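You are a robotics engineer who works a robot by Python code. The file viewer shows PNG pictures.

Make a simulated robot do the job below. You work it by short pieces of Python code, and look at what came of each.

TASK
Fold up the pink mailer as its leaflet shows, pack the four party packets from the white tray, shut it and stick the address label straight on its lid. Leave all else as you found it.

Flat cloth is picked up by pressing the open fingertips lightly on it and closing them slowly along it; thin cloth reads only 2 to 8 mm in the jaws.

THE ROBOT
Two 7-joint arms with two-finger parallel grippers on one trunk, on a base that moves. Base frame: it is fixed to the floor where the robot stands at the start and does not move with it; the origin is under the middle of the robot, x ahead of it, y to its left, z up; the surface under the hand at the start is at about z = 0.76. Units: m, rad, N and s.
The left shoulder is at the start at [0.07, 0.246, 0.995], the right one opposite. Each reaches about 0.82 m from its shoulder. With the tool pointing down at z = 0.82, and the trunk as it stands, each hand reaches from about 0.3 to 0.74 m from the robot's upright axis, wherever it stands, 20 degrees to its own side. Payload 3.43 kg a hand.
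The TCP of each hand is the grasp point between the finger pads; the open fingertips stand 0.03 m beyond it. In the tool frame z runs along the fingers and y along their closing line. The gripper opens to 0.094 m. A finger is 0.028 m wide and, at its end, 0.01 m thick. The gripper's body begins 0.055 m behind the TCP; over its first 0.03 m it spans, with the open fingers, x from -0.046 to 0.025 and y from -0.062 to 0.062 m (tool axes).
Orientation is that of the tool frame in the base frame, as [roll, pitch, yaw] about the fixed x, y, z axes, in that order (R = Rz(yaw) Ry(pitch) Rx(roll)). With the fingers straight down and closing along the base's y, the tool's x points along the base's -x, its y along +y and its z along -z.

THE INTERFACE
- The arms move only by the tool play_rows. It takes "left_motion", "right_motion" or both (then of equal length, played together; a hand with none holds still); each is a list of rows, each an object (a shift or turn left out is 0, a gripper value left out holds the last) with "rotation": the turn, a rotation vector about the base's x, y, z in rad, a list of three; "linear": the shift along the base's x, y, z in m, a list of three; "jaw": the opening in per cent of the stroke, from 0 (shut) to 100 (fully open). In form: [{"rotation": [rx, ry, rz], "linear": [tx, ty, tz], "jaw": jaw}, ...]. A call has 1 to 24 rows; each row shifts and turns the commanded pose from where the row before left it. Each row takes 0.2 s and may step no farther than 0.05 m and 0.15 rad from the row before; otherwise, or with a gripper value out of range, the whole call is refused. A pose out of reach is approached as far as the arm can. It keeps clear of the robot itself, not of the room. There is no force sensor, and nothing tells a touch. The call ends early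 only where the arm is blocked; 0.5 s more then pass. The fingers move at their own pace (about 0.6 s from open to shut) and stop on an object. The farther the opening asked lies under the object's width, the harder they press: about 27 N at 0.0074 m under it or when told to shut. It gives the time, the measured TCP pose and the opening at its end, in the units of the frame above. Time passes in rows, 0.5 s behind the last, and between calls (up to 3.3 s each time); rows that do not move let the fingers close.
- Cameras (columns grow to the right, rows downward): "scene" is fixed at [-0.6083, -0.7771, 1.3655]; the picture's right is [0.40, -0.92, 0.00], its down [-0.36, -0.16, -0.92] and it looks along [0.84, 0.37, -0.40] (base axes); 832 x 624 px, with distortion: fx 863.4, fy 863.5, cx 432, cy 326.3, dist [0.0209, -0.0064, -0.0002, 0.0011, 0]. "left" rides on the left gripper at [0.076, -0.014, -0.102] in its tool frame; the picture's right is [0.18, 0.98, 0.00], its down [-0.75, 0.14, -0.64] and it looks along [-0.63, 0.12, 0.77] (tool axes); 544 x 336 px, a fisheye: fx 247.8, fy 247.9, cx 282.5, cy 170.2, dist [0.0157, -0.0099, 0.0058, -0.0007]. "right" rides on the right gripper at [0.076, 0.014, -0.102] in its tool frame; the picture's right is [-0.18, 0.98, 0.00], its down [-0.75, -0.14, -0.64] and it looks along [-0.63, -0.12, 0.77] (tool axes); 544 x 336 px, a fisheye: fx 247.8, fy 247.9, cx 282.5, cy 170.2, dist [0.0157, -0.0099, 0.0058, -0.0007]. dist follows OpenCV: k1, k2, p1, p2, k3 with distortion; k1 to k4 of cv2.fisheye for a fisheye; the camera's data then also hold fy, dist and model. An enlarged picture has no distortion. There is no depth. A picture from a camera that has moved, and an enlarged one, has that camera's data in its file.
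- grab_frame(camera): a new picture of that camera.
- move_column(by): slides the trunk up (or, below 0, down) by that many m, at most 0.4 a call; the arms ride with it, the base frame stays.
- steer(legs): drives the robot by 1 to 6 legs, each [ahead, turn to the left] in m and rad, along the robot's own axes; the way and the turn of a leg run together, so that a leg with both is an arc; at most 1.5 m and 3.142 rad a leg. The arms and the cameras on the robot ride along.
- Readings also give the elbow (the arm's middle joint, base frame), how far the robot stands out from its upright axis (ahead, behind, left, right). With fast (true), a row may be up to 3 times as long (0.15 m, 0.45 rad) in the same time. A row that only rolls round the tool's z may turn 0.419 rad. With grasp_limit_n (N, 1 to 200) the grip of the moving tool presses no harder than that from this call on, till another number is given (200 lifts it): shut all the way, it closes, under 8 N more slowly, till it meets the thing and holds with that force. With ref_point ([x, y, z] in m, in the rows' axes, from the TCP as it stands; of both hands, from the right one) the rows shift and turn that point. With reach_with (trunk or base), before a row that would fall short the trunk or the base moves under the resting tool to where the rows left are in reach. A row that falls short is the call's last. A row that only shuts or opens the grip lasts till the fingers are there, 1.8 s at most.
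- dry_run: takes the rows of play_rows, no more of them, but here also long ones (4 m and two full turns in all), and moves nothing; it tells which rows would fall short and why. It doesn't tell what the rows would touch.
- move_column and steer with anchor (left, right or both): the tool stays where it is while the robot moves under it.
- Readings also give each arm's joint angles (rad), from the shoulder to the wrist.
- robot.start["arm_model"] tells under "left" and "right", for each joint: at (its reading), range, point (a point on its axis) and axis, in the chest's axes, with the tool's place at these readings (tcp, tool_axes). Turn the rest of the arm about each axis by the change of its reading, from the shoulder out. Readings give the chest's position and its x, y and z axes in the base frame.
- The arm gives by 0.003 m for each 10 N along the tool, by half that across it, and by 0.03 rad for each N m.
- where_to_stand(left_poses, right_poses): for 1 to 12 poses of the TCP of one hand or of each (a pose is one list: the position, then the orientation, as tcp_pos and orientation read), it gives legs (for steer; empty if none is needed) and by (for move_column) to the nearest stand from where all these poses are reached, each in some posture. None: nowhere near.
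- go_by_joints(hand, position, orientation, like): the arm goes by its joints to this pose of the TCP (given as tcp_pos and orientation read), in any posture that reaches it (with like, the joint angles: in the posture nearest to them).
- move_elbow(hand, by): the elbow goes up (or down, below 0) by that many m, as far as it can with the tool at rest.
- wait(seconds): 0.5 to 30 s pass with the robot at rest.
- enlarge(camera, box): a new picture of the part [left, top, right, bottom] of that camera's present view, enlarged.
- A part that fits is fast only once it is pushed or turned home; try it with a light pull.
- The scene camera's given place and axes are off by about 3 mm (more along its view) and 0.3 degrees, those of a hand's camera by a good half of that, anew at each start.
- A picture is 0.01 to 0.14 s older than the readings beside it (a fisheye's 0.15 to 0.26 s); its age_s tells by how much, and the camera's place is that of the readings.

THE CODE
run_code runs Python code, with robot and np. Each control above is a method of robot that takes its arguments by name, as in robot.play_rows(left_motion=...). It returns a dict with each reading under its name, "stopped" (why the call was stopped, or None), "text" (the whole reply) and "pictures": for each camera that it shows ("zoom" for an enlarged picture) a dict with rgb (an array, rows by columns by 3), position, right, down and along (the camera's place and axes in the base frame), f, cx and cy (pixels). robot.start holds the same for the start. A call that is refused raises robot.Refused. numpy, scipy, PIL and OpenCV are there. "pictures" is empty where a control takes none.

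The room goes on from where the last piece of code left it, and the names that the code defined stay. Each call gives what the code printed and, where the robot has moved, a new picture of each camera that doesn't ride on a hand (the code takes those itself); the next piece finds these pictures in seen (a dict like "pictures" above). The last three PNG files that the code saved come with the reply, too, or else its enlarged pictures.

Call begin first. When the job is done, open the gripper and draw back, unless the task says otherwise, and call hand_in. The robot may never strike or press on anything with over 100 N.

Request:
begin()

```text
The code runs in /workdir/runs/start0.
t: 0.0
left_tcp_pos: [0.5359, -0.012, 1.0451]
left_orientation: [-3.141, 0.001, 3.141]
left_opening: 0.0939
left_joint angles: [2.512, -0.206, 0.59, 0.941, 0.422, -1.906, 1.208]
left_elbow: [0.2569, 0.1664, 1.2063]
right_tcp_pos: [0.4133, -0.4377, 0.9834]
right_orientation: [3.14, 0.0, 3.141]
right_opening: 0.0939
right_joint angles: [2.454, 1.44, 1.136, 1.819, 0.735, 2.595, 2.484]
right_elbow: [0.1261, -0.5302, 1.0359]
trunk travel left (down, up): [-0.575, 0.265]
robot x, y, heading: [-0.0022, -0.0008, -0.001]
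stands out: [0.592, 0.272, 0.31, 0.594]
chest position: [0.0, -0.001, 0.9948]
chest axes: [[1.0, 0.0, -0.0001], [0.0, 1.0, 0.0002], [0.0001, -0.0002, 1.0]]
at 0 s; pictures: scene
```

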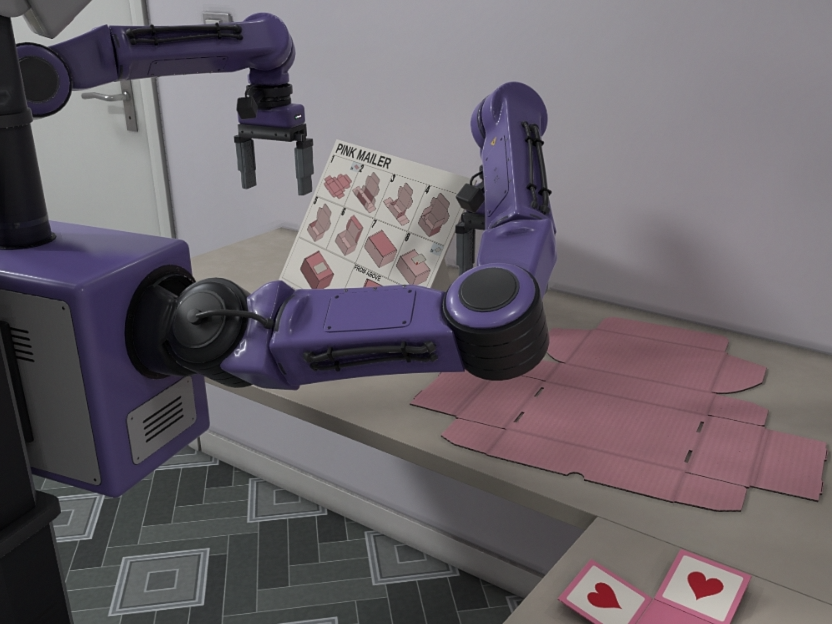

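```python
import numpy as np, cv2, os, json
from PIL import Image
print(robot.start.keys())
print(robot.start['arm_model'])
for c in ['left','right']:
    r=robot.grab_frame(camera=c)
    p=r['pictures'][c]
    print({k:v for k,v in p.items() if k!='rgb'})
    Image.fromarray(p['rgb']).resize((1088,672),Image.LANCZOS).save(f'{c}.png')
r=robot.enlarge(camera='scene',box=[270,130,490,300])
Image.fromarray(r['pictures']['zoom']['rgb']).save('z.png')
print({k:v for k,v in r['pictures']['zoom'].items() if k!='rgb'}, r['pictures']['zoom']['rgb'].shape)
print(r['text'])
```

```text
dict_keys(['stopped', 'text', 't', 'left_tcp_pos', 'left_orientation', 'left_opening', 'left_joint angles', 'left_elbow', 'right_tcp_pos', 'right_orientation', 'right_opening', 'right_joint angles', 'right_elbow', 'trunk travel left (down, up)', 'robot x, y, heading', 'stands out', 'chest position', 'chest axes', 'pictures', 'arm_model'])
{'left': {'at': [2.51118, -0.20577, 0.58905, 0.93986, 0.42185, -1.90607, 1.20742], 'range': [[-1.15192, 2.96706], [-0.40143, 2.56563], [-2.56563, 2.56563], [0.03491, 2.51327], [-2.86234, 2.86234], [-2.86234, 2.86234], [-3.00197, 3.00197]], 'point': [[0.0699, 0.1773, 0.0], [0.0699, 0.2465, 0.0], [0.12, 0.2288, 0.0687], [0.2549, 0.1713, 0.2117], [0.3468, 0.116, 0.2405], [0.5353, -0.0113, 0.2398], [0.5353, -0.0114, 0.1848]], 'axis': [[0.0, -1.0, 0.0002], [-0.8078, 0.0001, 0.5894], [-0.577, 0.2042, -0.7908], [0.549, 0.8138, -0.1904], [-0.8287, 0.5597, 0.0032], [-0.8095, -0.3077, 0.5001], [-0.0001, 0.0002, 1.0]], 'slides': [False, False, False, False, False, False, False], 'tcp': [0.5353, -0.0114, 0.0498], 'tool_axes': [[-1.0, 0.0, -0.0001], [0.0, 1.0, -0.0002], [0.0001, -0.0002, -1.0]]}, 'right': {'at': [2.45446, 1.4399, 1.13708, 1.81898, 0.73531, 2.59443, 2.48291], 'range':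 [[-1.15192, 2.96706], [-0.40143, 2.56563], [-2.56563, 2.56563], [0.03491, 2.51327], [-2.86234, 2.86234], [-2.86234, 2.86234], [-3.00197, 3.00197]], 'point': [[0.0699, -0.1768, 0.0001], [0.0699, -0.2461, 0.0001], [0.0771, -0.3322, 0.0089], [0.1204, -0.5296, 0.0422], [0.22, -0.5189, 0.09], [0.4128, -0.4373, 0.179], [0.4129, -0.4372, 0.124]], 'axis': [[0.0, -1.0, 0.0002], [0.7732, -0.0001, -0.6342], [0.0828, -0.9914, 0.1012], [-0.4373, 0.0551, 0.8976], [0.8477, 0.3586, 0.391], [0.5304, 0.6852, -0.4991], [0.0004, 0.0012, -1.0]], 'slides': [False, False, False, False, False, False, False], 'tcp': [0.4129, -0.4371, -0.011], 'tool_axes': [[-1.0, 0.0003, -0.0004], [0.0003, 1.0, 0.0012], [0.0004, 0.0012, -1.0]]}}
{'position': array([ 0.4587, -0.027 ,  1.1457]), 'right': array([-1.840e-01,  9.829e-01, -6.000e-04]), 'down': array([0.7541, 0.1415, 0.6414]), 'along': array([ 0.6305,  0.1176, -0.7672]), 'f': 247.8, 'cx': 282.5, 'cy': 170.2, 'fy': 247.9, 'dist': array([ 0.0157, -0.0099,  0.0058, -0.0007]), 'model': 'fisheye', 'age_s': 0.224}
{'position': array([ 0.3384, -0.4227,  1.0848]), 'right': array([1.832e-01, 9.831e-01, 6.000e-04]), 'down': array([ 0.7537, -0.1408,  0.642 ]), 'along': array([ 0.6312, -0.1172, -0.7667]), 'f': 247.8, 'cx': 282.5, 'cy': 170.2, 'fy': 247.9, 'dist': array([ 0.0157, -0.0099,  0.0058, -0.0007]), 'model': 'fisheye', 'age_s': 0.204}
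{'position': array([-0.6083, -0.7771,  1.3655]), 'right': array([ 0.3989, -0.917 ,  0.    ]), 'down': array([-0.3623, -0.1576, -0.9186]), 'along': array([ 0.8424,  0.3664, -0.3951]), 'f': 3188.6, 'cx': 608.1, 'cy': 724.1, 'age_s': 0.106} (627, 832, 3)
3.69 times; it has an f, cx and cy of its own
at 0 s; pictures: left.png, right.png, z.png
```

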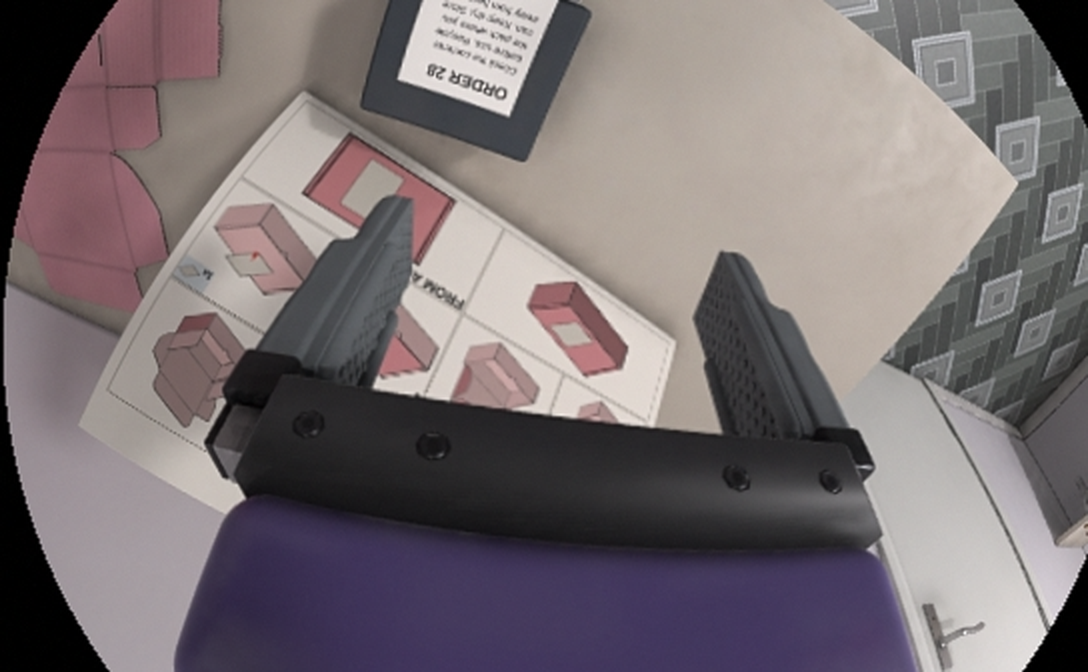

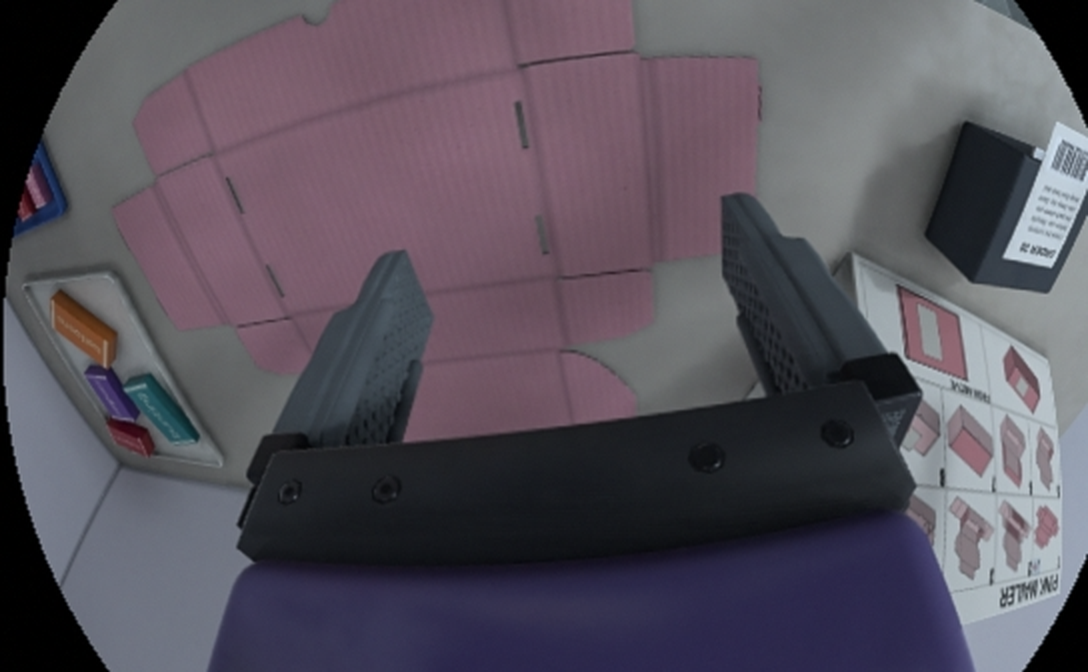

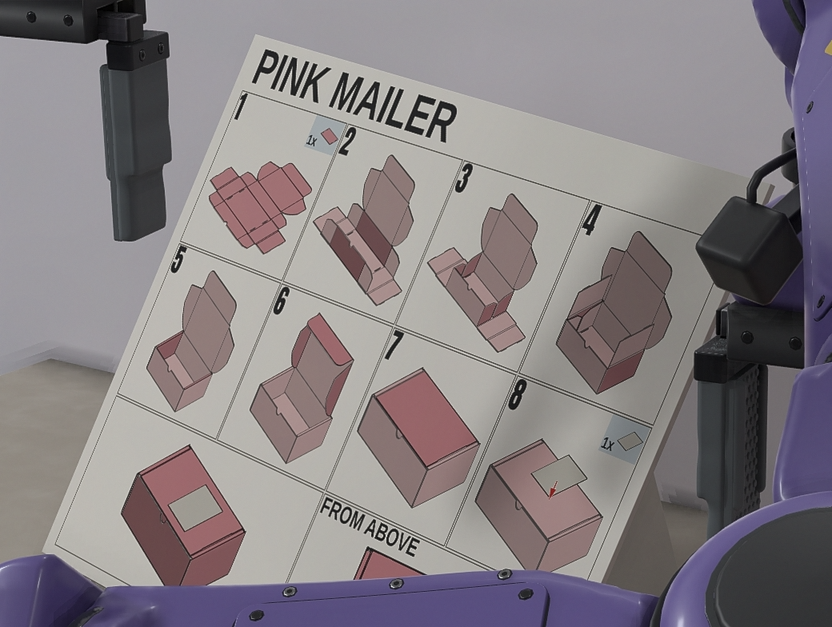

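```python
def zoom(cam,box,name):
    r=robot.enlarge(camera=cam,box=box)
    p=r['pictures']['zoom']
    Image.fromarray(p['rgb']).save(name)
    return p
zoom('scene',[315,145,405,215],'z1.png')
zoom('scene',[380,170,470,245],'z2.png')
zoom('scene',[300,190,405,270],'z3.png');
```

```text
at 0 s; pictures: z1.png, z2.png, z3.png
```

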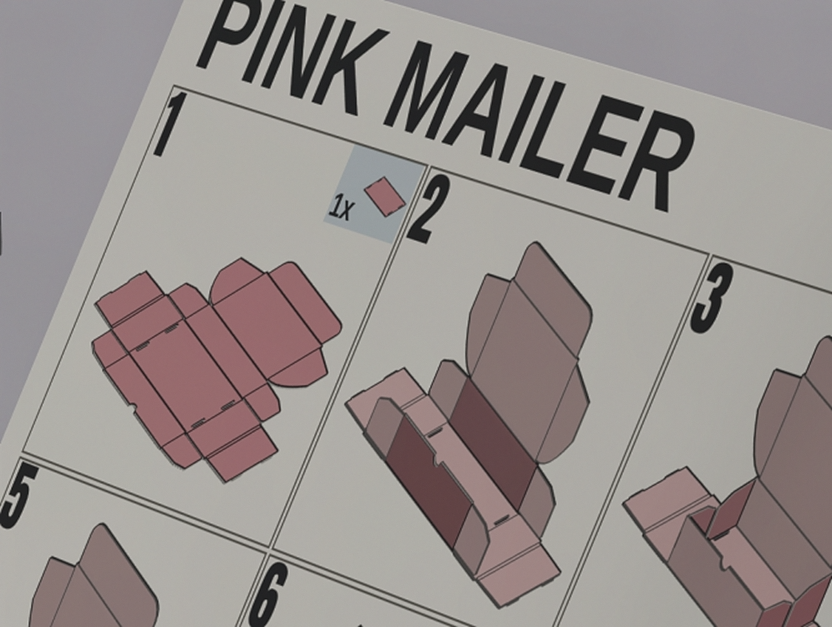

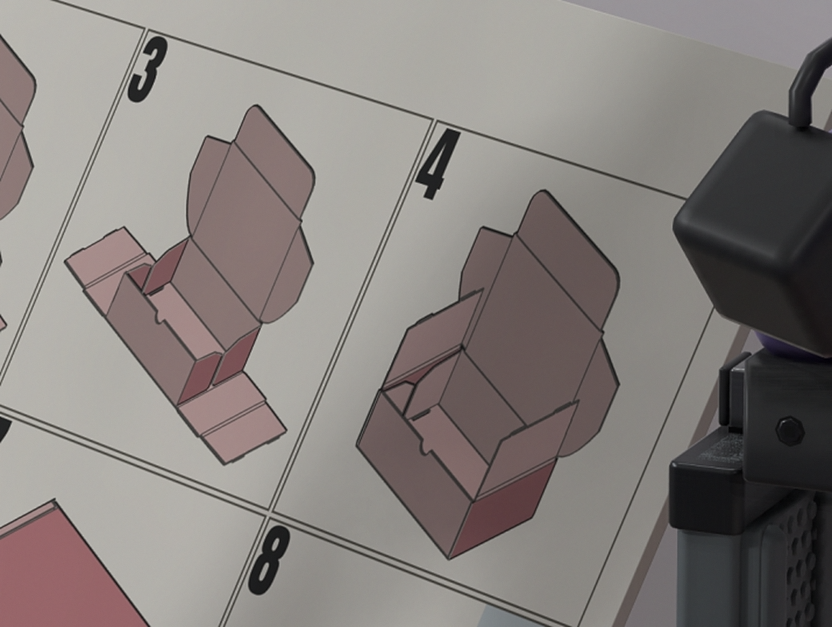

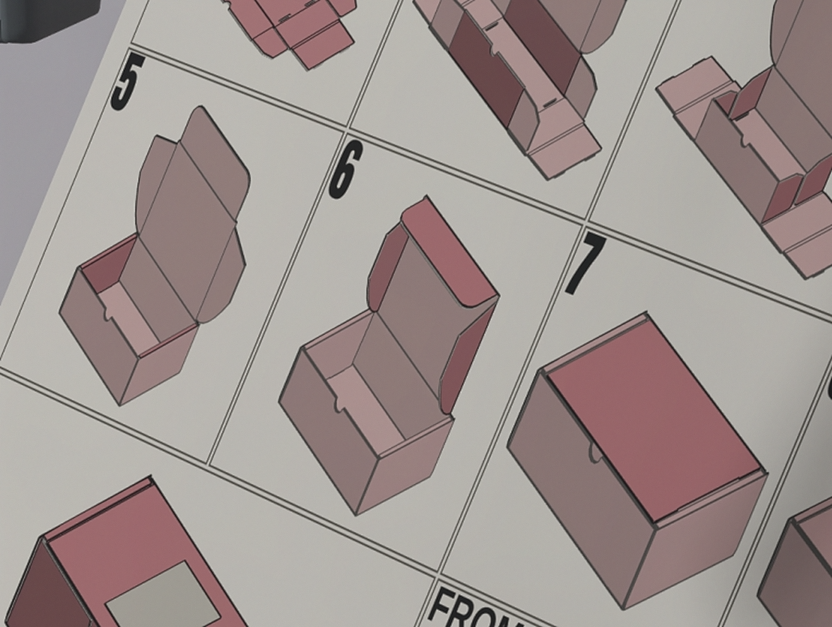

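```python
src = r'''
import numpy as np, cv2, os, json
from PIL import Image
from scipy.spatial.transform import Rotation as Rot
np.set_printoptions(precision=4,suppress=True,linewidth=160)
SC_DIST=np.array([0.0209,-0.0064,-0.0002,0.0011,0])
def camR(p): return np.array([p['right'],p['down'],p['along']])
def camK(p): return np.array([[p['f'],0,p['cx']],[0,p.get('fy',p['f']),p['cy']],[0,0,1.]])
def proj(p,P):
    P=np.atleast_2d(np.array(P,float))
    c=(P-np.array(p['position']))@camR(p).T
    if p.get('model')=='fisheye':
        k=p['dist']; r=np.hypot(c[:,0],c[:,1]); th=np.arctan2(r,c[:,2])
        td=th*(1+k[0]*th**2+k[1]*th**4+k[2]*th**6+k[3]*th**8)
        s=td/np.maximum(r,1e-9)
        return np.c_[p['f']*c[:,0]*s+p['cx'],p.get('fy',p['f'])*c[:,1]*s+p['cy']]
    d=np.array(p.get('dist',np.zeros(5)),float)
    uv,_=cv2.projectPoints(c,np.zeros(3),np.zeros(3),camK(p),d)
    return uv[:,0]
def ray(p,uv):
    uv=np.atleast_2d(np.array(uv,float))
    if p.get('model')=='fisheye':
        k=p['dist']; x=(uv[:,0]-p['cx'])/p['f']; y=(uv[:,1]-p['cy'])/p.get('fy',p['f'])
        td=np.hypot(x,y); th=td.copy()
        for i in range(15):
            th=th-(th*(1+k[0]*th**2+k[1]*th**4+k[2]*th**6+k[3]*th**8)-td)/(1+3*k[0]*th**2+5*k[1]*th**4+7*k[2]*th**6+9*k[3]*th**8)
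        s=np.sin(th)/np.maximum(td,1e-9)
        c=np.c_[x*s,y*s,np.cos(th)]
    else:
        d=np.array(p.get('dist',np.zeros(5)),float)
        n=cv2.undistortPoints(uv[:,None,:],camK(p),d)[:,0]
        c=np.c_[n,np.ones(len(n))]; c/=np.linalg.norm(c,axis=1)[:,None]
    return c@camR(p)
def onz(p,uv,z):
    d=ray(p,uv); o=np.array(p['position'])
    return o+d*((z-o[2])/d[:,2])[:,None]
def onplane(p,uv,P0,n):
    d=ray(p,uv); o=np.array(p['position']); n=np.array(n,float)
    return o+d*(((np.array(P0)-o)@n)/(d@n))[:,None]
def tri(obs):
    A=np.zeros((3,3)); b=np.zeros(3)
    for p,uv in obs:
        d=ray(p,uv)[0]; M=np.eye(3)-np.outer(d,d); A+=M; b+=M@np.array(p['position'])
    X=np.linalg.solve(A,b)
    return X,[np.round(proj(p,X)[0]-np.array(uv),1) for p,uv in obs]
def ortho(p,xr,yr,z,res=0.001,grid=0.05):
    xs=np.arange(xr[1],xr[0],-res); ys=np.arange(yr[1],yr[0],-res)
    X,Y=np.meshgrid(xs,ys,indexing='ij')
    P=np.c_[X.ravel(),Y.ravel(),np.full(X.size,z)]
    if p.get('model')!='fisheye':
        c=(P-np.array(p['position']))@camR(p).T; x=c[:,0]/c[:,2]; y=c[:,1]/c[:,2]
        d=np.array(p.get('dist',np.zeros(5)),float); r2=x*x+y*y; f=1+d[0]*r2+d[1]*r2*r2
        xd=x*f+2*d[2]*x*y+d[3]*(r2+2*x*x); yd=y*f+d[2]*(r2+2*y*y)+2*d[3]*x*y
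        uv=np.c_[p['f']*xd+p['cx'],p.get('fy',p['f'])*yd+p['cy']]
    else: uv=proj(p,P)
    uv=uv.reshape(X.shape+(2,)).astype(np.float32)
    im=cv2.remap(p['rgb'],uv[...,0],uv[...,1],cv2.INTER_CUBIC)
    if grid:
        for x in np.arange(np.ceil(xr[0]/grid)*grid,xr[1],grid):
            r=int(round((xr[1]-x)/res)); cv2.putText(im,f'{x:.2f}',(2,r),0,0.38,(255,255,0),1)
            for y in np.arange(np.ceil(yr[0]/grid)*grid,yr[1],grid):
                c=int(round((yr[1]-y)/res)); cv2.drawMarker(im,(c,r),(255,255,0),cv2.MARKER_CROSS,5,1)
        for y in np.arange(np.ceil(yr[0]/grid)*grid,yr[1],grid):
            c=int(round((yr[1]-y)/res)); cv2.putText(im,f'{y:.2f}',(c-14,10),0,0.33,(255,255,0),1)
    return im
def save(im,name,s=1):
    I=Image.fromarray(im)
    if s!=1: I=I.resize((int(I.width*s),int(I.height*s)),Image.LANCZOS)
    I.save(name)
def grab(c,name=None,s=2):
    p=robot.grab_frame(camera=c)['pictures'][c]
    if name: save(p['rgb'],name,s)
    return p
def zoom(cam,box,name=None):
    p=robot.enlarge(camera=cam,box=[int(b) for b in box])['pictures']['zoom']
    if name: save(p['rgb'],name)
    return p
'''
open('h1.py','w').write(src); exec(src)
S0=grab('scene'); R0=grab('right'); L0=grab('left')
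print({k:v for k,v in S0.items() if k!='rgb'})
save(ortho(S0,(0.0,0.95),(-1.1,0.2),0.76,res=0.0012),'a.png')
save(ortho(R0,(0.0,0.95),(-1.1,0.2),0.76,res=0.0012),'b.png')
save(ortho(L0,(0.0,0.95),(-0.7,0.6),0.76,res=0.0012),'c.png')
```

```text
{'position': array([-0.6083, -0.7771,  1.3655]), 'right': array([ 0.3989, -0.917 ,  0.    ]), 'down': array([-0.3623, -0.1576, -0.9186]), 'along': array([ 0.8424,  0.3664, -0.3951]), 'f': 863.4, 'cx': 432.0, 'cy': 326.3, 'fy': 863.5, 'dist': array([ 0.0209, -0.0064, -0.0002,  0.0011,  0.    ]), 'model': 'radial', 'age_s': 0.106}
at 0 s; pictures: a.png, b.png, c.png
```

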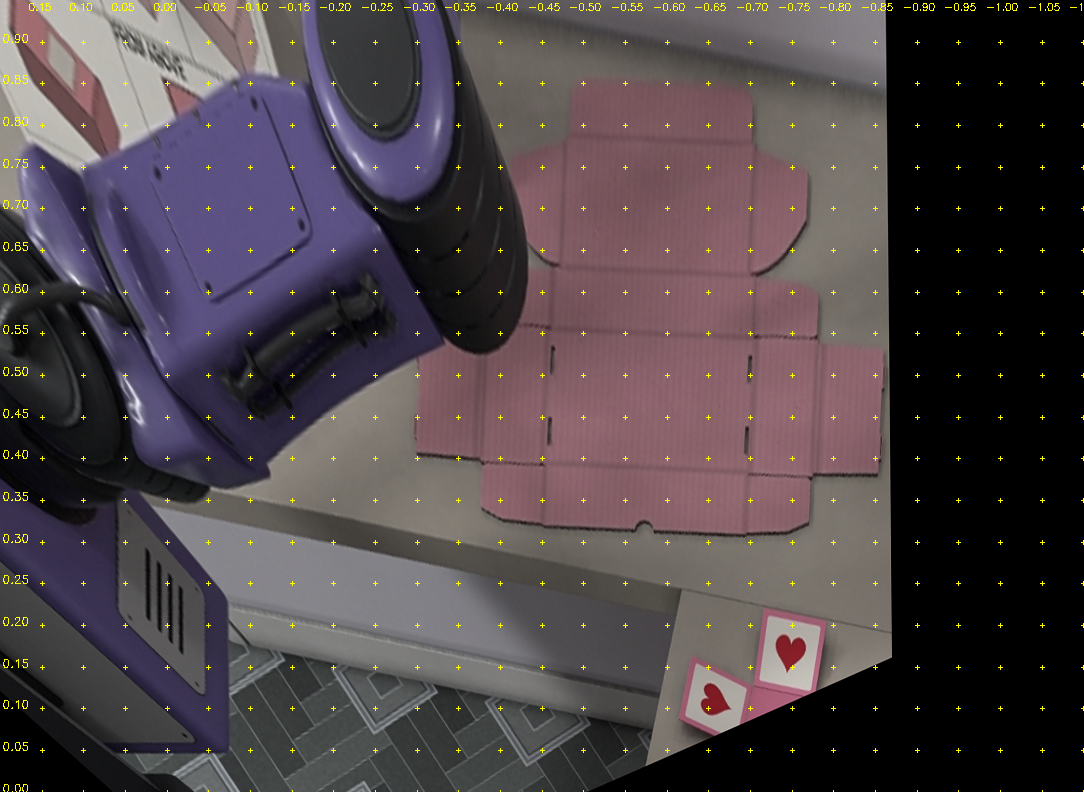

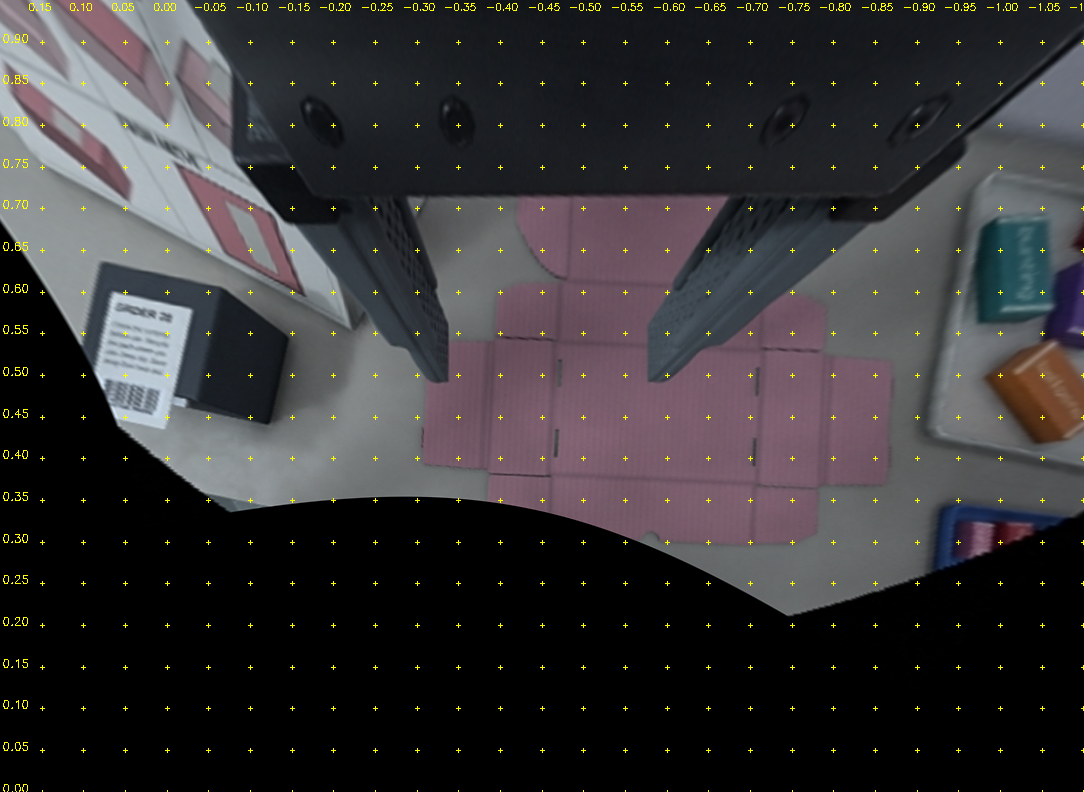

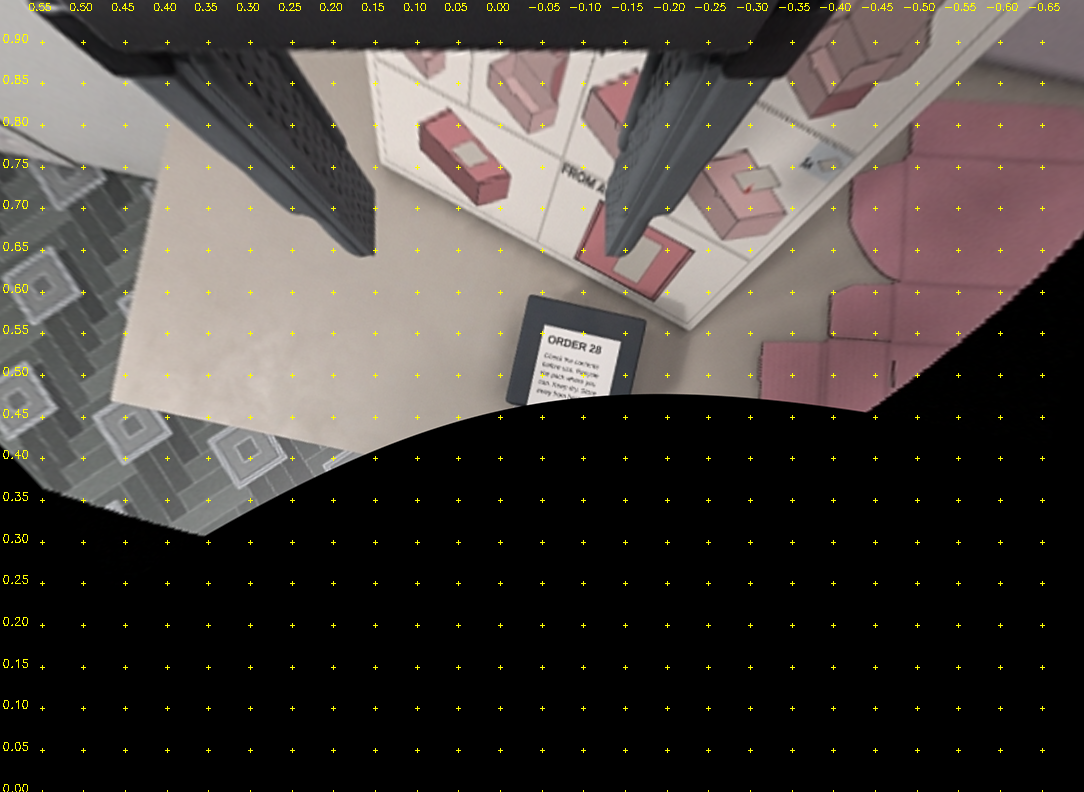

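```python
zoom('scene',[400,360,600,510],'z1.png')
zoom('scene',[640,380,832,524],'z2.png')
zoom('scene',[560,300,790,440],'z3.png');
```

```text
at 0 s; pictures: z1.png, z2.png, z3.png
```

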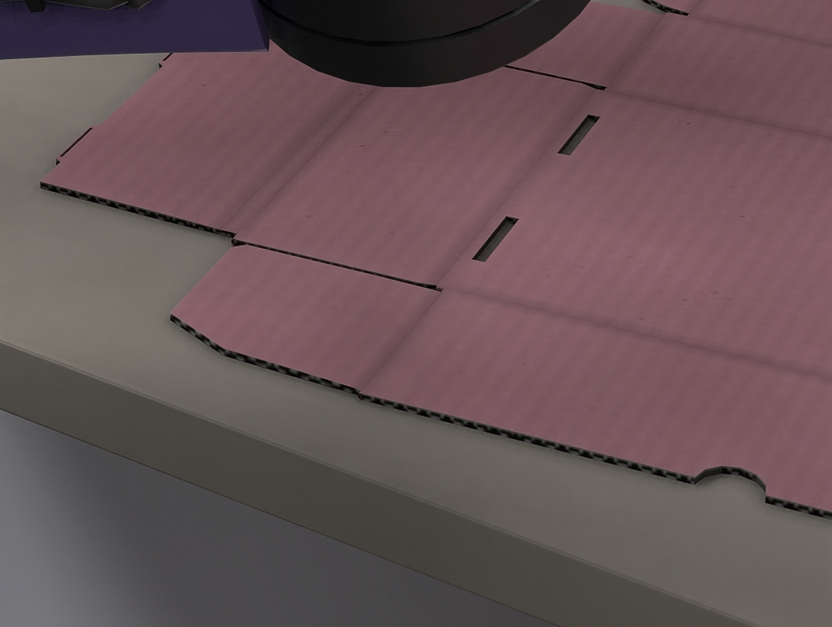

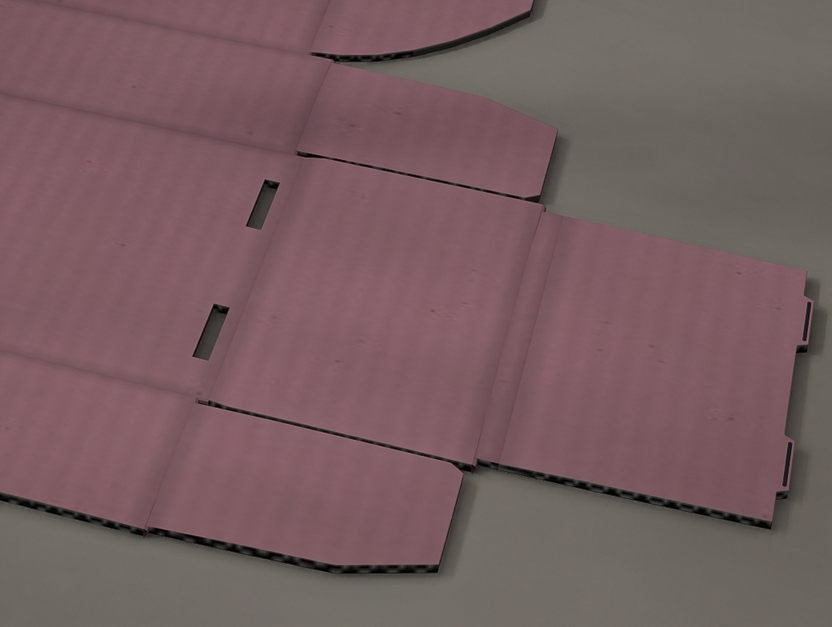

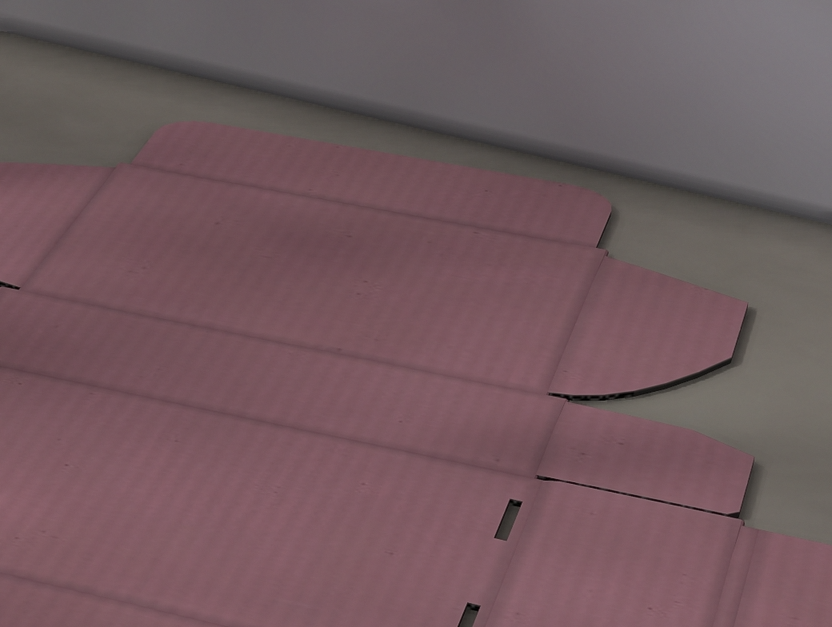

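```python
src2 = r'''
AM=robot.start['arm_model']
def rpy2R(o): return Rot.from_euler('xyz',o).as_matrix()
def R2rpy(R): return Rot.from_matrix(R).as_euler('xyz')
def rv(v): return Rot.from_rotvec(np.array(v,float)).as_matrix()
def rotm(a,t):
    K=np.array([[0,-a[2],a[1]],[a[2],0,-a[0]],[-a[1],a[0],0]])
    return np.eye(3)+np.sin(t)*K+(1-np.cos(t))*K@K
def unit(v): v=np.array(v,float); return v/np.linalg.norm(v)
def fk(h,q,full=False):
    m=AM[h]; R=np.eye(3); t=np.zeros(3); pts=[]; axs=[]
    for i in range(7):
        a=unit(m['axis'][i]); p=np.array(m['point'][i])
        pts.append(R@p+t); axs.append(R@a)
        Ri=rotm(a,q[i]-m['at'][i]); ti=p-Ri@p
        t=R@ti+t; R=R@Ri
    P=R@np.array(m['tcp'])+t; Rt=R@np.array(m['tool_axes']).T
    return (P,Rt,np.array(pts),np.array(axs)) if full else (P,Rt)
ST={}
def upd(r):
    for k,v in r.items():
        if k not in('pictures','text'): ST[k]=v
    return r
def chest(): return np.array(ST['chest position']),np.array(ST['chest axes']).T
def pos(h): return np.array(ST[h+'_tcp_pos'],float)
def ori(h): return rpy2R(ST[h+'_orientation'])
def qs(h): return np.array(ST[h+'_joint angles'],float)
def ik(h,P,R,q0,ch=None,it=60,center=0.02):
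    cp,cR=ch if ch is not None else chest()
    Pl=cR.T@(np.array(P)-cp); Rl=cR.T@R
    rg=np.array(AM[h]['range']); lo=rg[:,0]+0.03; hi=rg[:,1]-0.03; mid=(lo+hi)/2
    q=np.clip(np.array(q0,float),lo,hi)
    for k in range(it):
        p,Rt,pts,axs=fk(h,q,True)
        e=np.r_[Pl-p,0.3*Rot.from_matrix(Rl@Rt.T).as_rotvec()]
        if np.linalg.norm(e)<2e-4: break
        J=np.vstack([np.cross(axs,p-pts).T,0.3*axs.T])
        w=np.ones(7)
        for rep in range(3):
            Jw=J*w; dq=w*(Jw.T@np.linalg.solve(Jw@Jw.T+4e-4*np.eye(6),e))
            bad=((q<=lo+1e-6)&(dq<0))|((q>=hi-1e-6)&(dq>0))
            if not bad.any(): break
            w[bad]=0
        n=np.abs(dq).max()
        if n>0.35: dq*=0.35/n
        q=np.clip(q+dq,lo,hi)
    return q,np.linalg.norm(e)
def margin(h,q):
    rg=np.array(AM[h]['range']); return np.minimum(q-rg[:,0],rg[:,1]-q).min()
def TR(z,y):
    z=unit(z); y=np.array(y,float); y=unit(y-z*(y@z)); return np.c_[np.cross(y,z),y,z]
def brief():
    for h in('left','right'):
        print(h,pos(h),'z',ori(h)[:,2].round(2),'y',ori(h)[:,1].round(2),'open',ST[h+'_opening'],'q',qs(h).round(2),'elb',np.round(ST[h+'_elbow'],2))
    print('t',ST['t'],'base',ST['robot x, y, heading'],'chest',ST['chest position'],'stopped',ST['stopped'])
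'''
open('h2.py','w').write(src2); exec(src2)
upd(robot.start)
cp,cR=chest()
for h in('left','right'):
    P,R=fk(h,qs(h)); print(cR@P+cp,pos(h)); print(R)
brief()
print(robot.start['text'])
r=robot.dry_run(right_motion=[{'linear':[0,0,0.15]}]); print(r['text']); print(r.keys())
```

```text
[ 0.5348 -0.0128  1.0446] [ 0.5359 -0.012   1.0451]
[[-1.      0.0005 -0.0003]
 [ 0.0005  1.     -0.0001]
 [ 0.0003 -0.0001 -1.    ]]
[ 0.4128 -0.4381  0.9831] [ 0.4133 -0.4377  0.9834]
[[-1.      0.002  -0.0014]
 [ 0.002   1.      0.0012]
 [ 0.0014  0.0012 -1.    ]]
left [ 0.5359 -0.012   1.0451] z [ 0. -0. -1.] y [ 0.  1. -0.] open 0.0939 q [ 2.51 -0.21  0.59  0.94  0.42 -1.91  1.21] elb [0.26 0.17 1.21]
right [ 0.4133 -0.4377  0.9834] z [ 0.  0. -1.] y [0. 1. 0.] open 0.0939 q [2.45 1.44 1.14 1.82 0.74 2.6  2.48] elb [ 0.13 -0.53  1.04]
t 0.0 base [-0.0022, -0.0008, -0.001] chest [0.0, -0.001, 0.9948] stopped None
t: 0.0
left_tcp_pos: [0.5359, -0.012, 1.0451]
left_orientation: [-3.141, 0.001, 3.141]
left_opening: 0.0939
left_joint angles: [2.512, -0.206, 0.59, 0.941, 0.422, -1.906, 1.208]
left_elbow: [0.2569, 0.1664, 1.2063]
right_tcp_pos: [0.4133, -0.4377, 0.9834]
right_orientation: [3.14, 0.0, 3.141]
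right_opening: 0.0939
right_joint angles: [2.454, 1.44, 1.136, 1.819, 0.735, 2.595, 2.484]
right_elbow: [0.1261, -0.5302, 1.0359]
trunk travel left (down, up): [-0.575, 0.265]
robot x, y, heading: [-0.0022, -0.0008, -0.001]
stands out: [0.592, 0.272, 0.31, 0.594]
chest position: [0.0, -0.001, 0.9948]
chest axes: [[1.0, 0.0, -0.0001], [0.0, 1.0, 0.0002], [0.0001, -0.0002, 1.0]]
every row is in reach
dict_keys(['stopped', 'text', 'every row is in reach', 'pictures'])
at 0 s; pictures: scene
```

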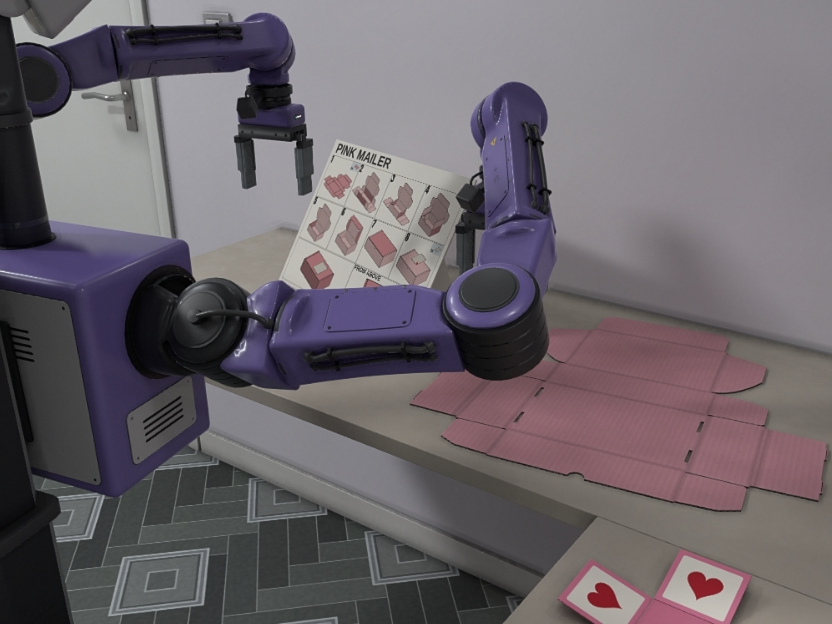

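```python
r=upd(robot.move_column(by=0.2)); brief()
R1=grab('right','a.png'); L1=grab('left','b.png')
save(ortho(R1,(-0.1,0.95),(-1.4,0.2),0.76,res=0.0014,grid=0.1),'c.png')
```

```text
left [ 0.5357 -0.0109  1.2446] z [ 0. -0. -1.] y [ 0.  1. -0.] open 0.0939 q [ 2.51 -0.2   0.59  0.94  0.42 -1.91  1.21] elb [0.26 0.17 1.41]
right [ 0.4138 -0.4382  1.1828] z [ 0.  0. -1.] y [0. 1. 0.] open 0.0939 q [2.46 1.44 1.14 1.82 0.74 2.59 2.48] elb [ 0.12 -0.53  1.24]
t 3.0 base [-0.0022, -0.0008, -0.001] chest [0.0005, 0.0001, 1.1943] stopped None
at 3 s; pictures: scene, a.png, b.png, c.png
```

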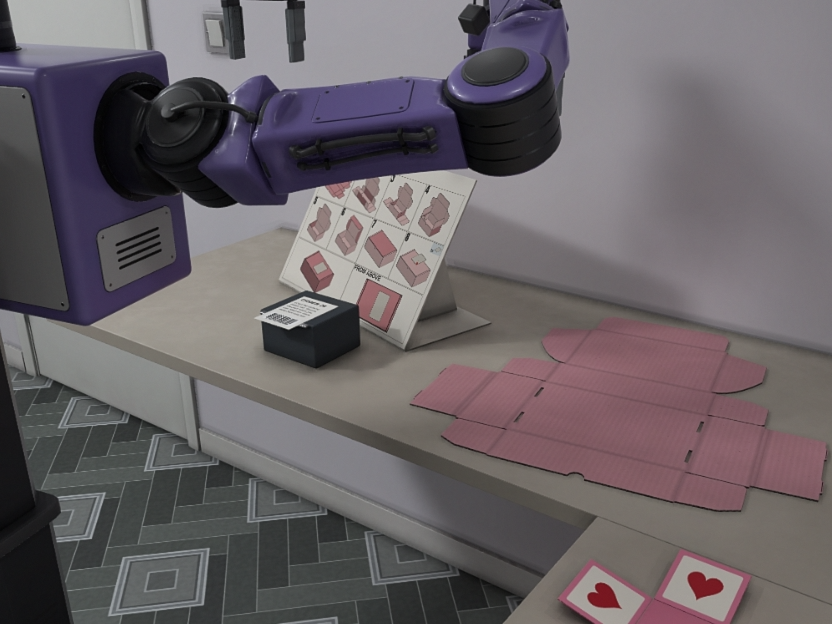

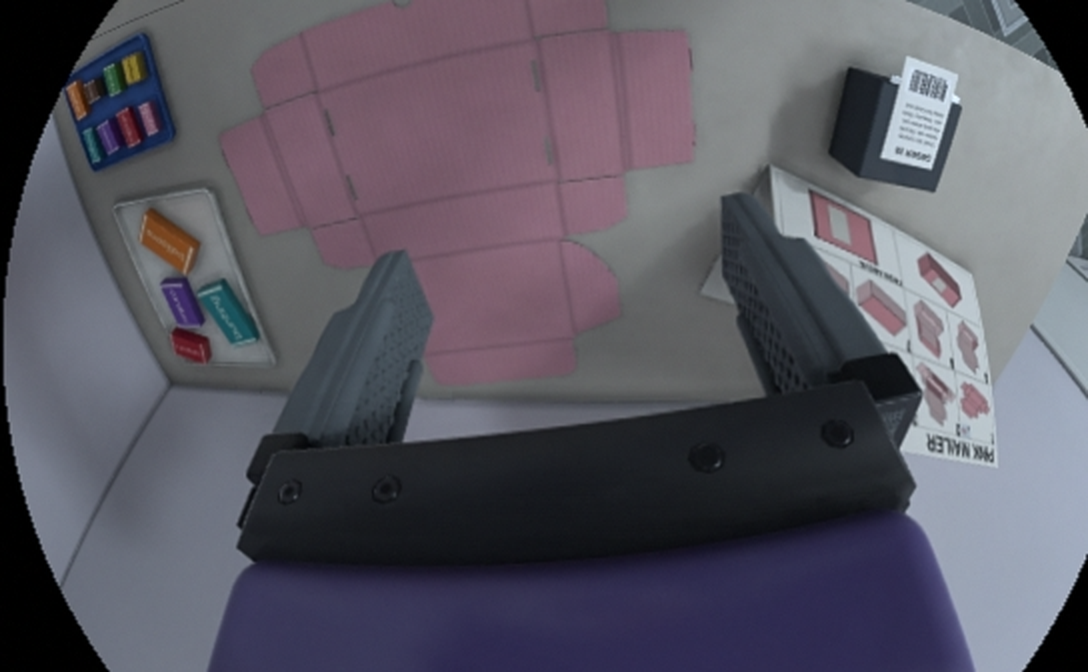

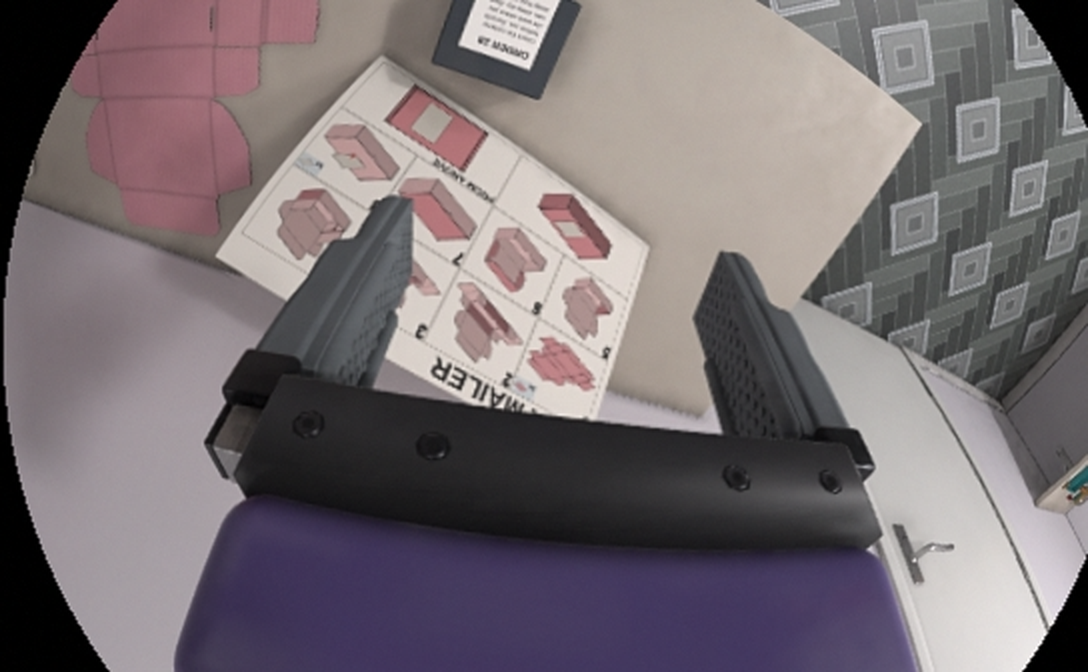

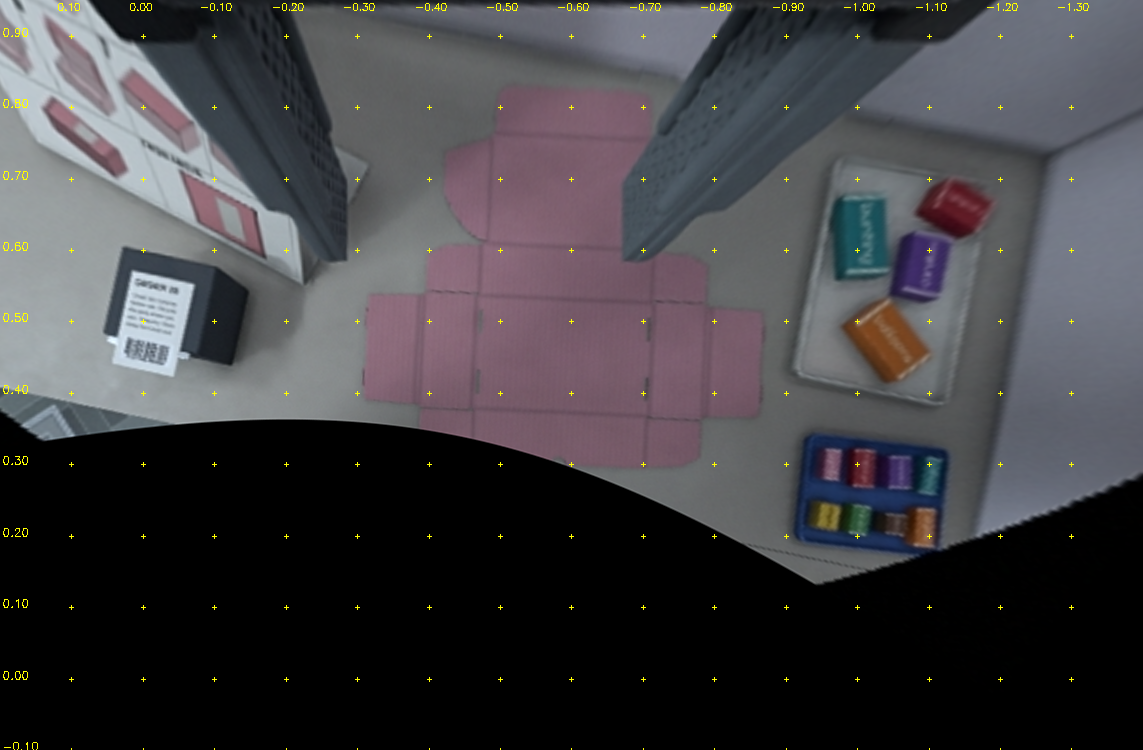

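```python
S1=grab('scene')
zoom('scene',[245,275,375,375],'z1.png')
zoom('scene',[330,230,460,345],'z2.png')
zoom('scene',[275,215,385,305],'z3.png');
```

```text
at 3 s; pictures: z1.png, z2.png, z3.png
```

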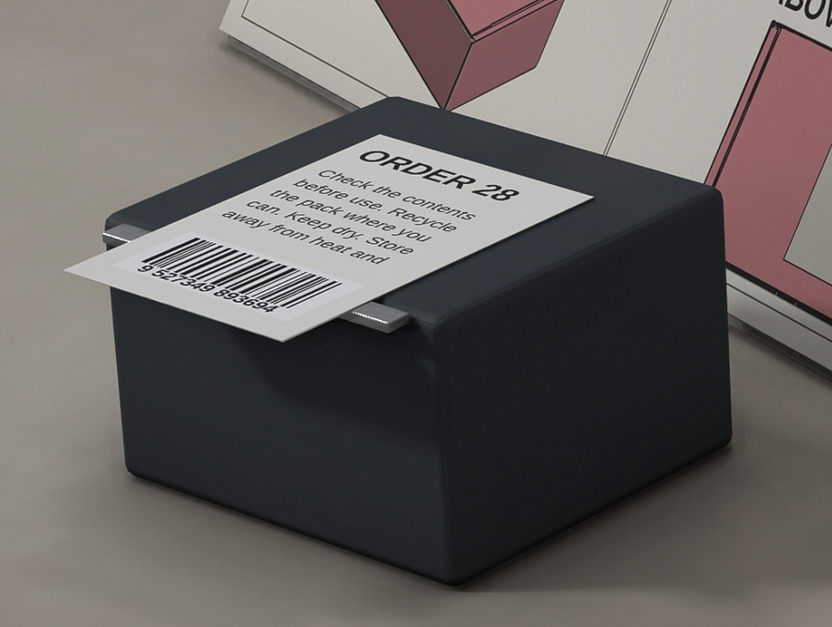

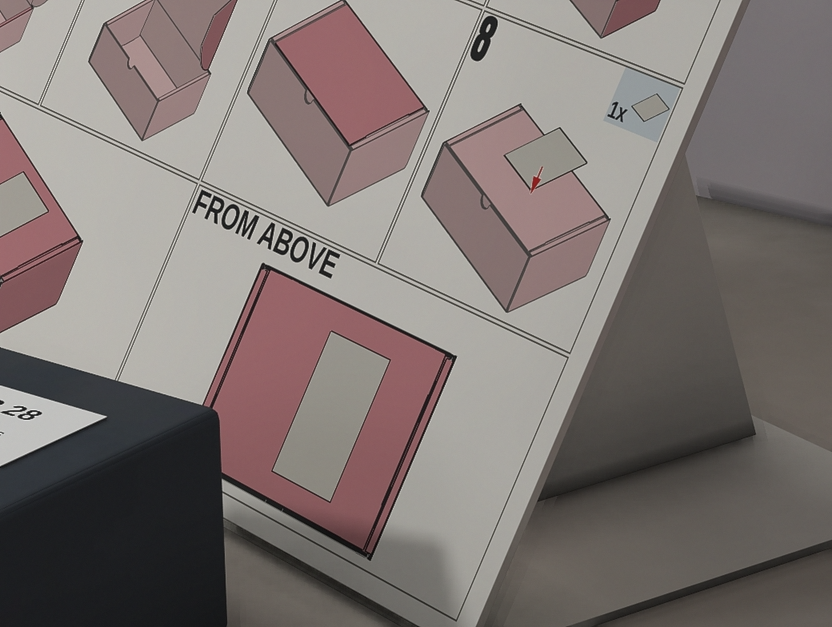

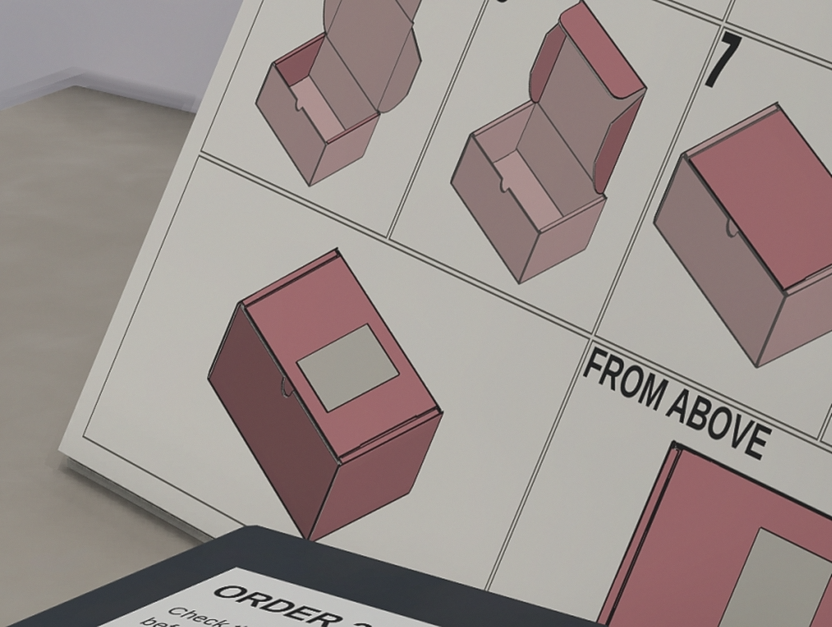

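```python
src3 = r'''
HANDS=('left','right')
CMD={}
def sync(hs=HANDS):
    for h in hs: CMD[h]=(pos(h).copy(),ori(h).copy())
def mkrows(h,poses):
    P,R=CMD[h]; rows=[]
    for w in poses:
        P2,R2=np.array(w[0],float),w[1]
        row={'linear':[float(x) for x in P2-P],'rotation':[float(x) for x in Rot.from_matrix(R2@R.T).as_rotvec()]}
        if len(w)>2 and w[2] is not None: row['jaw']=float(w[2])
        rows.append(row); P,R=P2,R2
    return rows
def dens(paths,v=0.02,w=0.08):
    # paths: dict hand -> list of waypoints (P,R[,jaw]); same number for both hands
    n=len(next(iter(paths.values()))); out={h:[] for h in paths}; cur={h:CMD[h] for h in paths}
    for i in range(n):
        k=1; tg={}
        for h in paths:
            wp=paths[h][i]; P0,R0=cur[h]
            P1=P0 if wp[0] is None else np.array(wp[0],float); R1=R0 if wp[1] is None else wp[1]
            d=Rot.from_matrix(R1@R0.T).as_rotvec(); tg[h]=(P1,R1,d,wp[2] if len(wp)>2 else None)
            k=max(k,int(np.ceil(np.linalg.norm(P1-P0)/v-1e-6)),int(np.ceil(np.linalg.norm(d)/w-1e-6)))
        for h in paths:
            P0,R0=cur[h]; P1,R1,d,j=tg[h]
            for s in range(1,k+1): out[h].append((P0+(P1-P0)*s/k,rv(d*s/k)@R0,j))
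            cur[h]=(P1,R1)
    return out
def play(left=None,right=None,v=0.02,w=0.08,quiet=False,**kw):
    paths={h:p for h,p in (('left',left),('right',right)) if p is not None}
    D=dens(paths,v,w); n=len(next(iter(D.values())))
    for s in range(0,n,24):
        args={h+'_motion':mkrows(h,D[h][s:s+24]) for h in D}
        r=upd(robot.play_rows(**args,**kw))
        for h in D: CMD[h]=D[h][s:s+24][-1][:2]
        if r['stopped']:
            print('STOPPED',r['stopped']); print(r['text'])
            for h in D: print(h,'cmd',CMD[h][0],'at',pos(h))
            sync(list(D)); return False
    if not quiet:
        for h in D: err(h)
    return True
def err(h):
    print(h,'at',pos(h),'err mm',np.round((pos(h)-CMD[h][0])*1000,1),'rot',np.round(Rot.from_matrix(ori(h)@CMD[h][1].T).as_rotvec(),3),'open',ST[h+'_opening'],'qm',round(margin(h,qs(h)),2))
def dry(left=None,right=None,v=0.05,w=0.15):
    paths={h:p for h,p in (('left',left),('right',right)) if p is not None}
    D={h:[(CMD[h][0] if p[0] is None else p[0],CMD[h][1] if p[1] is None else p[1]) for p in paths[h]] for h in paths}
    r=robot.dry_run(**{h+'_motion':mkrows(h,D[h]) for h in D}); print(r['text']); return r
def jaw(h,j,**kw):
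    r=upd(robot.play_rows(**{h+'_motion':[{'jaw':float(j)}]},**kw)); print(h,'open',ST[h+'_opening'],r['stopped'])
def gbj(h,P,R,like=None):
    kw={} if like is None else {'like':[float(x) for x in like]}
    r=upd(robot.go_by_joints(hand=h,position=[float(x) for x in P],orientation=[float(x) for x in R2rpy(R)],**kw))
    CMD[h]=(np.array(P,float),R)
    if r['stopped']: print(r['text']); sync([h])
    err(h); return r
DOWN=TR([0,0,-1],[0,1,0])
def Rz(a): return rv([0,0,np.radians(a)])
def Ry(a): return rv([0,np.radians(a),0])
def Rx(a): return rv([np.radians(a),0,0])
'''
open('h3.py','w').write(src3); exec(src3)
sync()
Rt=Ry(35)@DOWN
dry(right=[([0.36,-0.5,1.2],Rt)])
Rt2=Rz(-70)@Ry(10)@DOWN
dry(right=[([0.25,-0.55,1.2],Rt2)])
```

```text
right hand would fall short: row 1 (row 1: joint 1, 6 at its end (1 is at the shoulder); short by 0.035 m and 0.244 rad; another posture of the arm reaches the last pose; with reach_with the robot looks for a place from which the rows are in reach)
right hand would fall short: row 1 (row 1: joint 6 at its end (1 is at the shoulder); short by 0.162 m and 0.995 rad; another posture of the arm reaches the last pose; with reach_with the robot looks for a place from which the rows are in reach)
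at 3 s; pictures: scene
```

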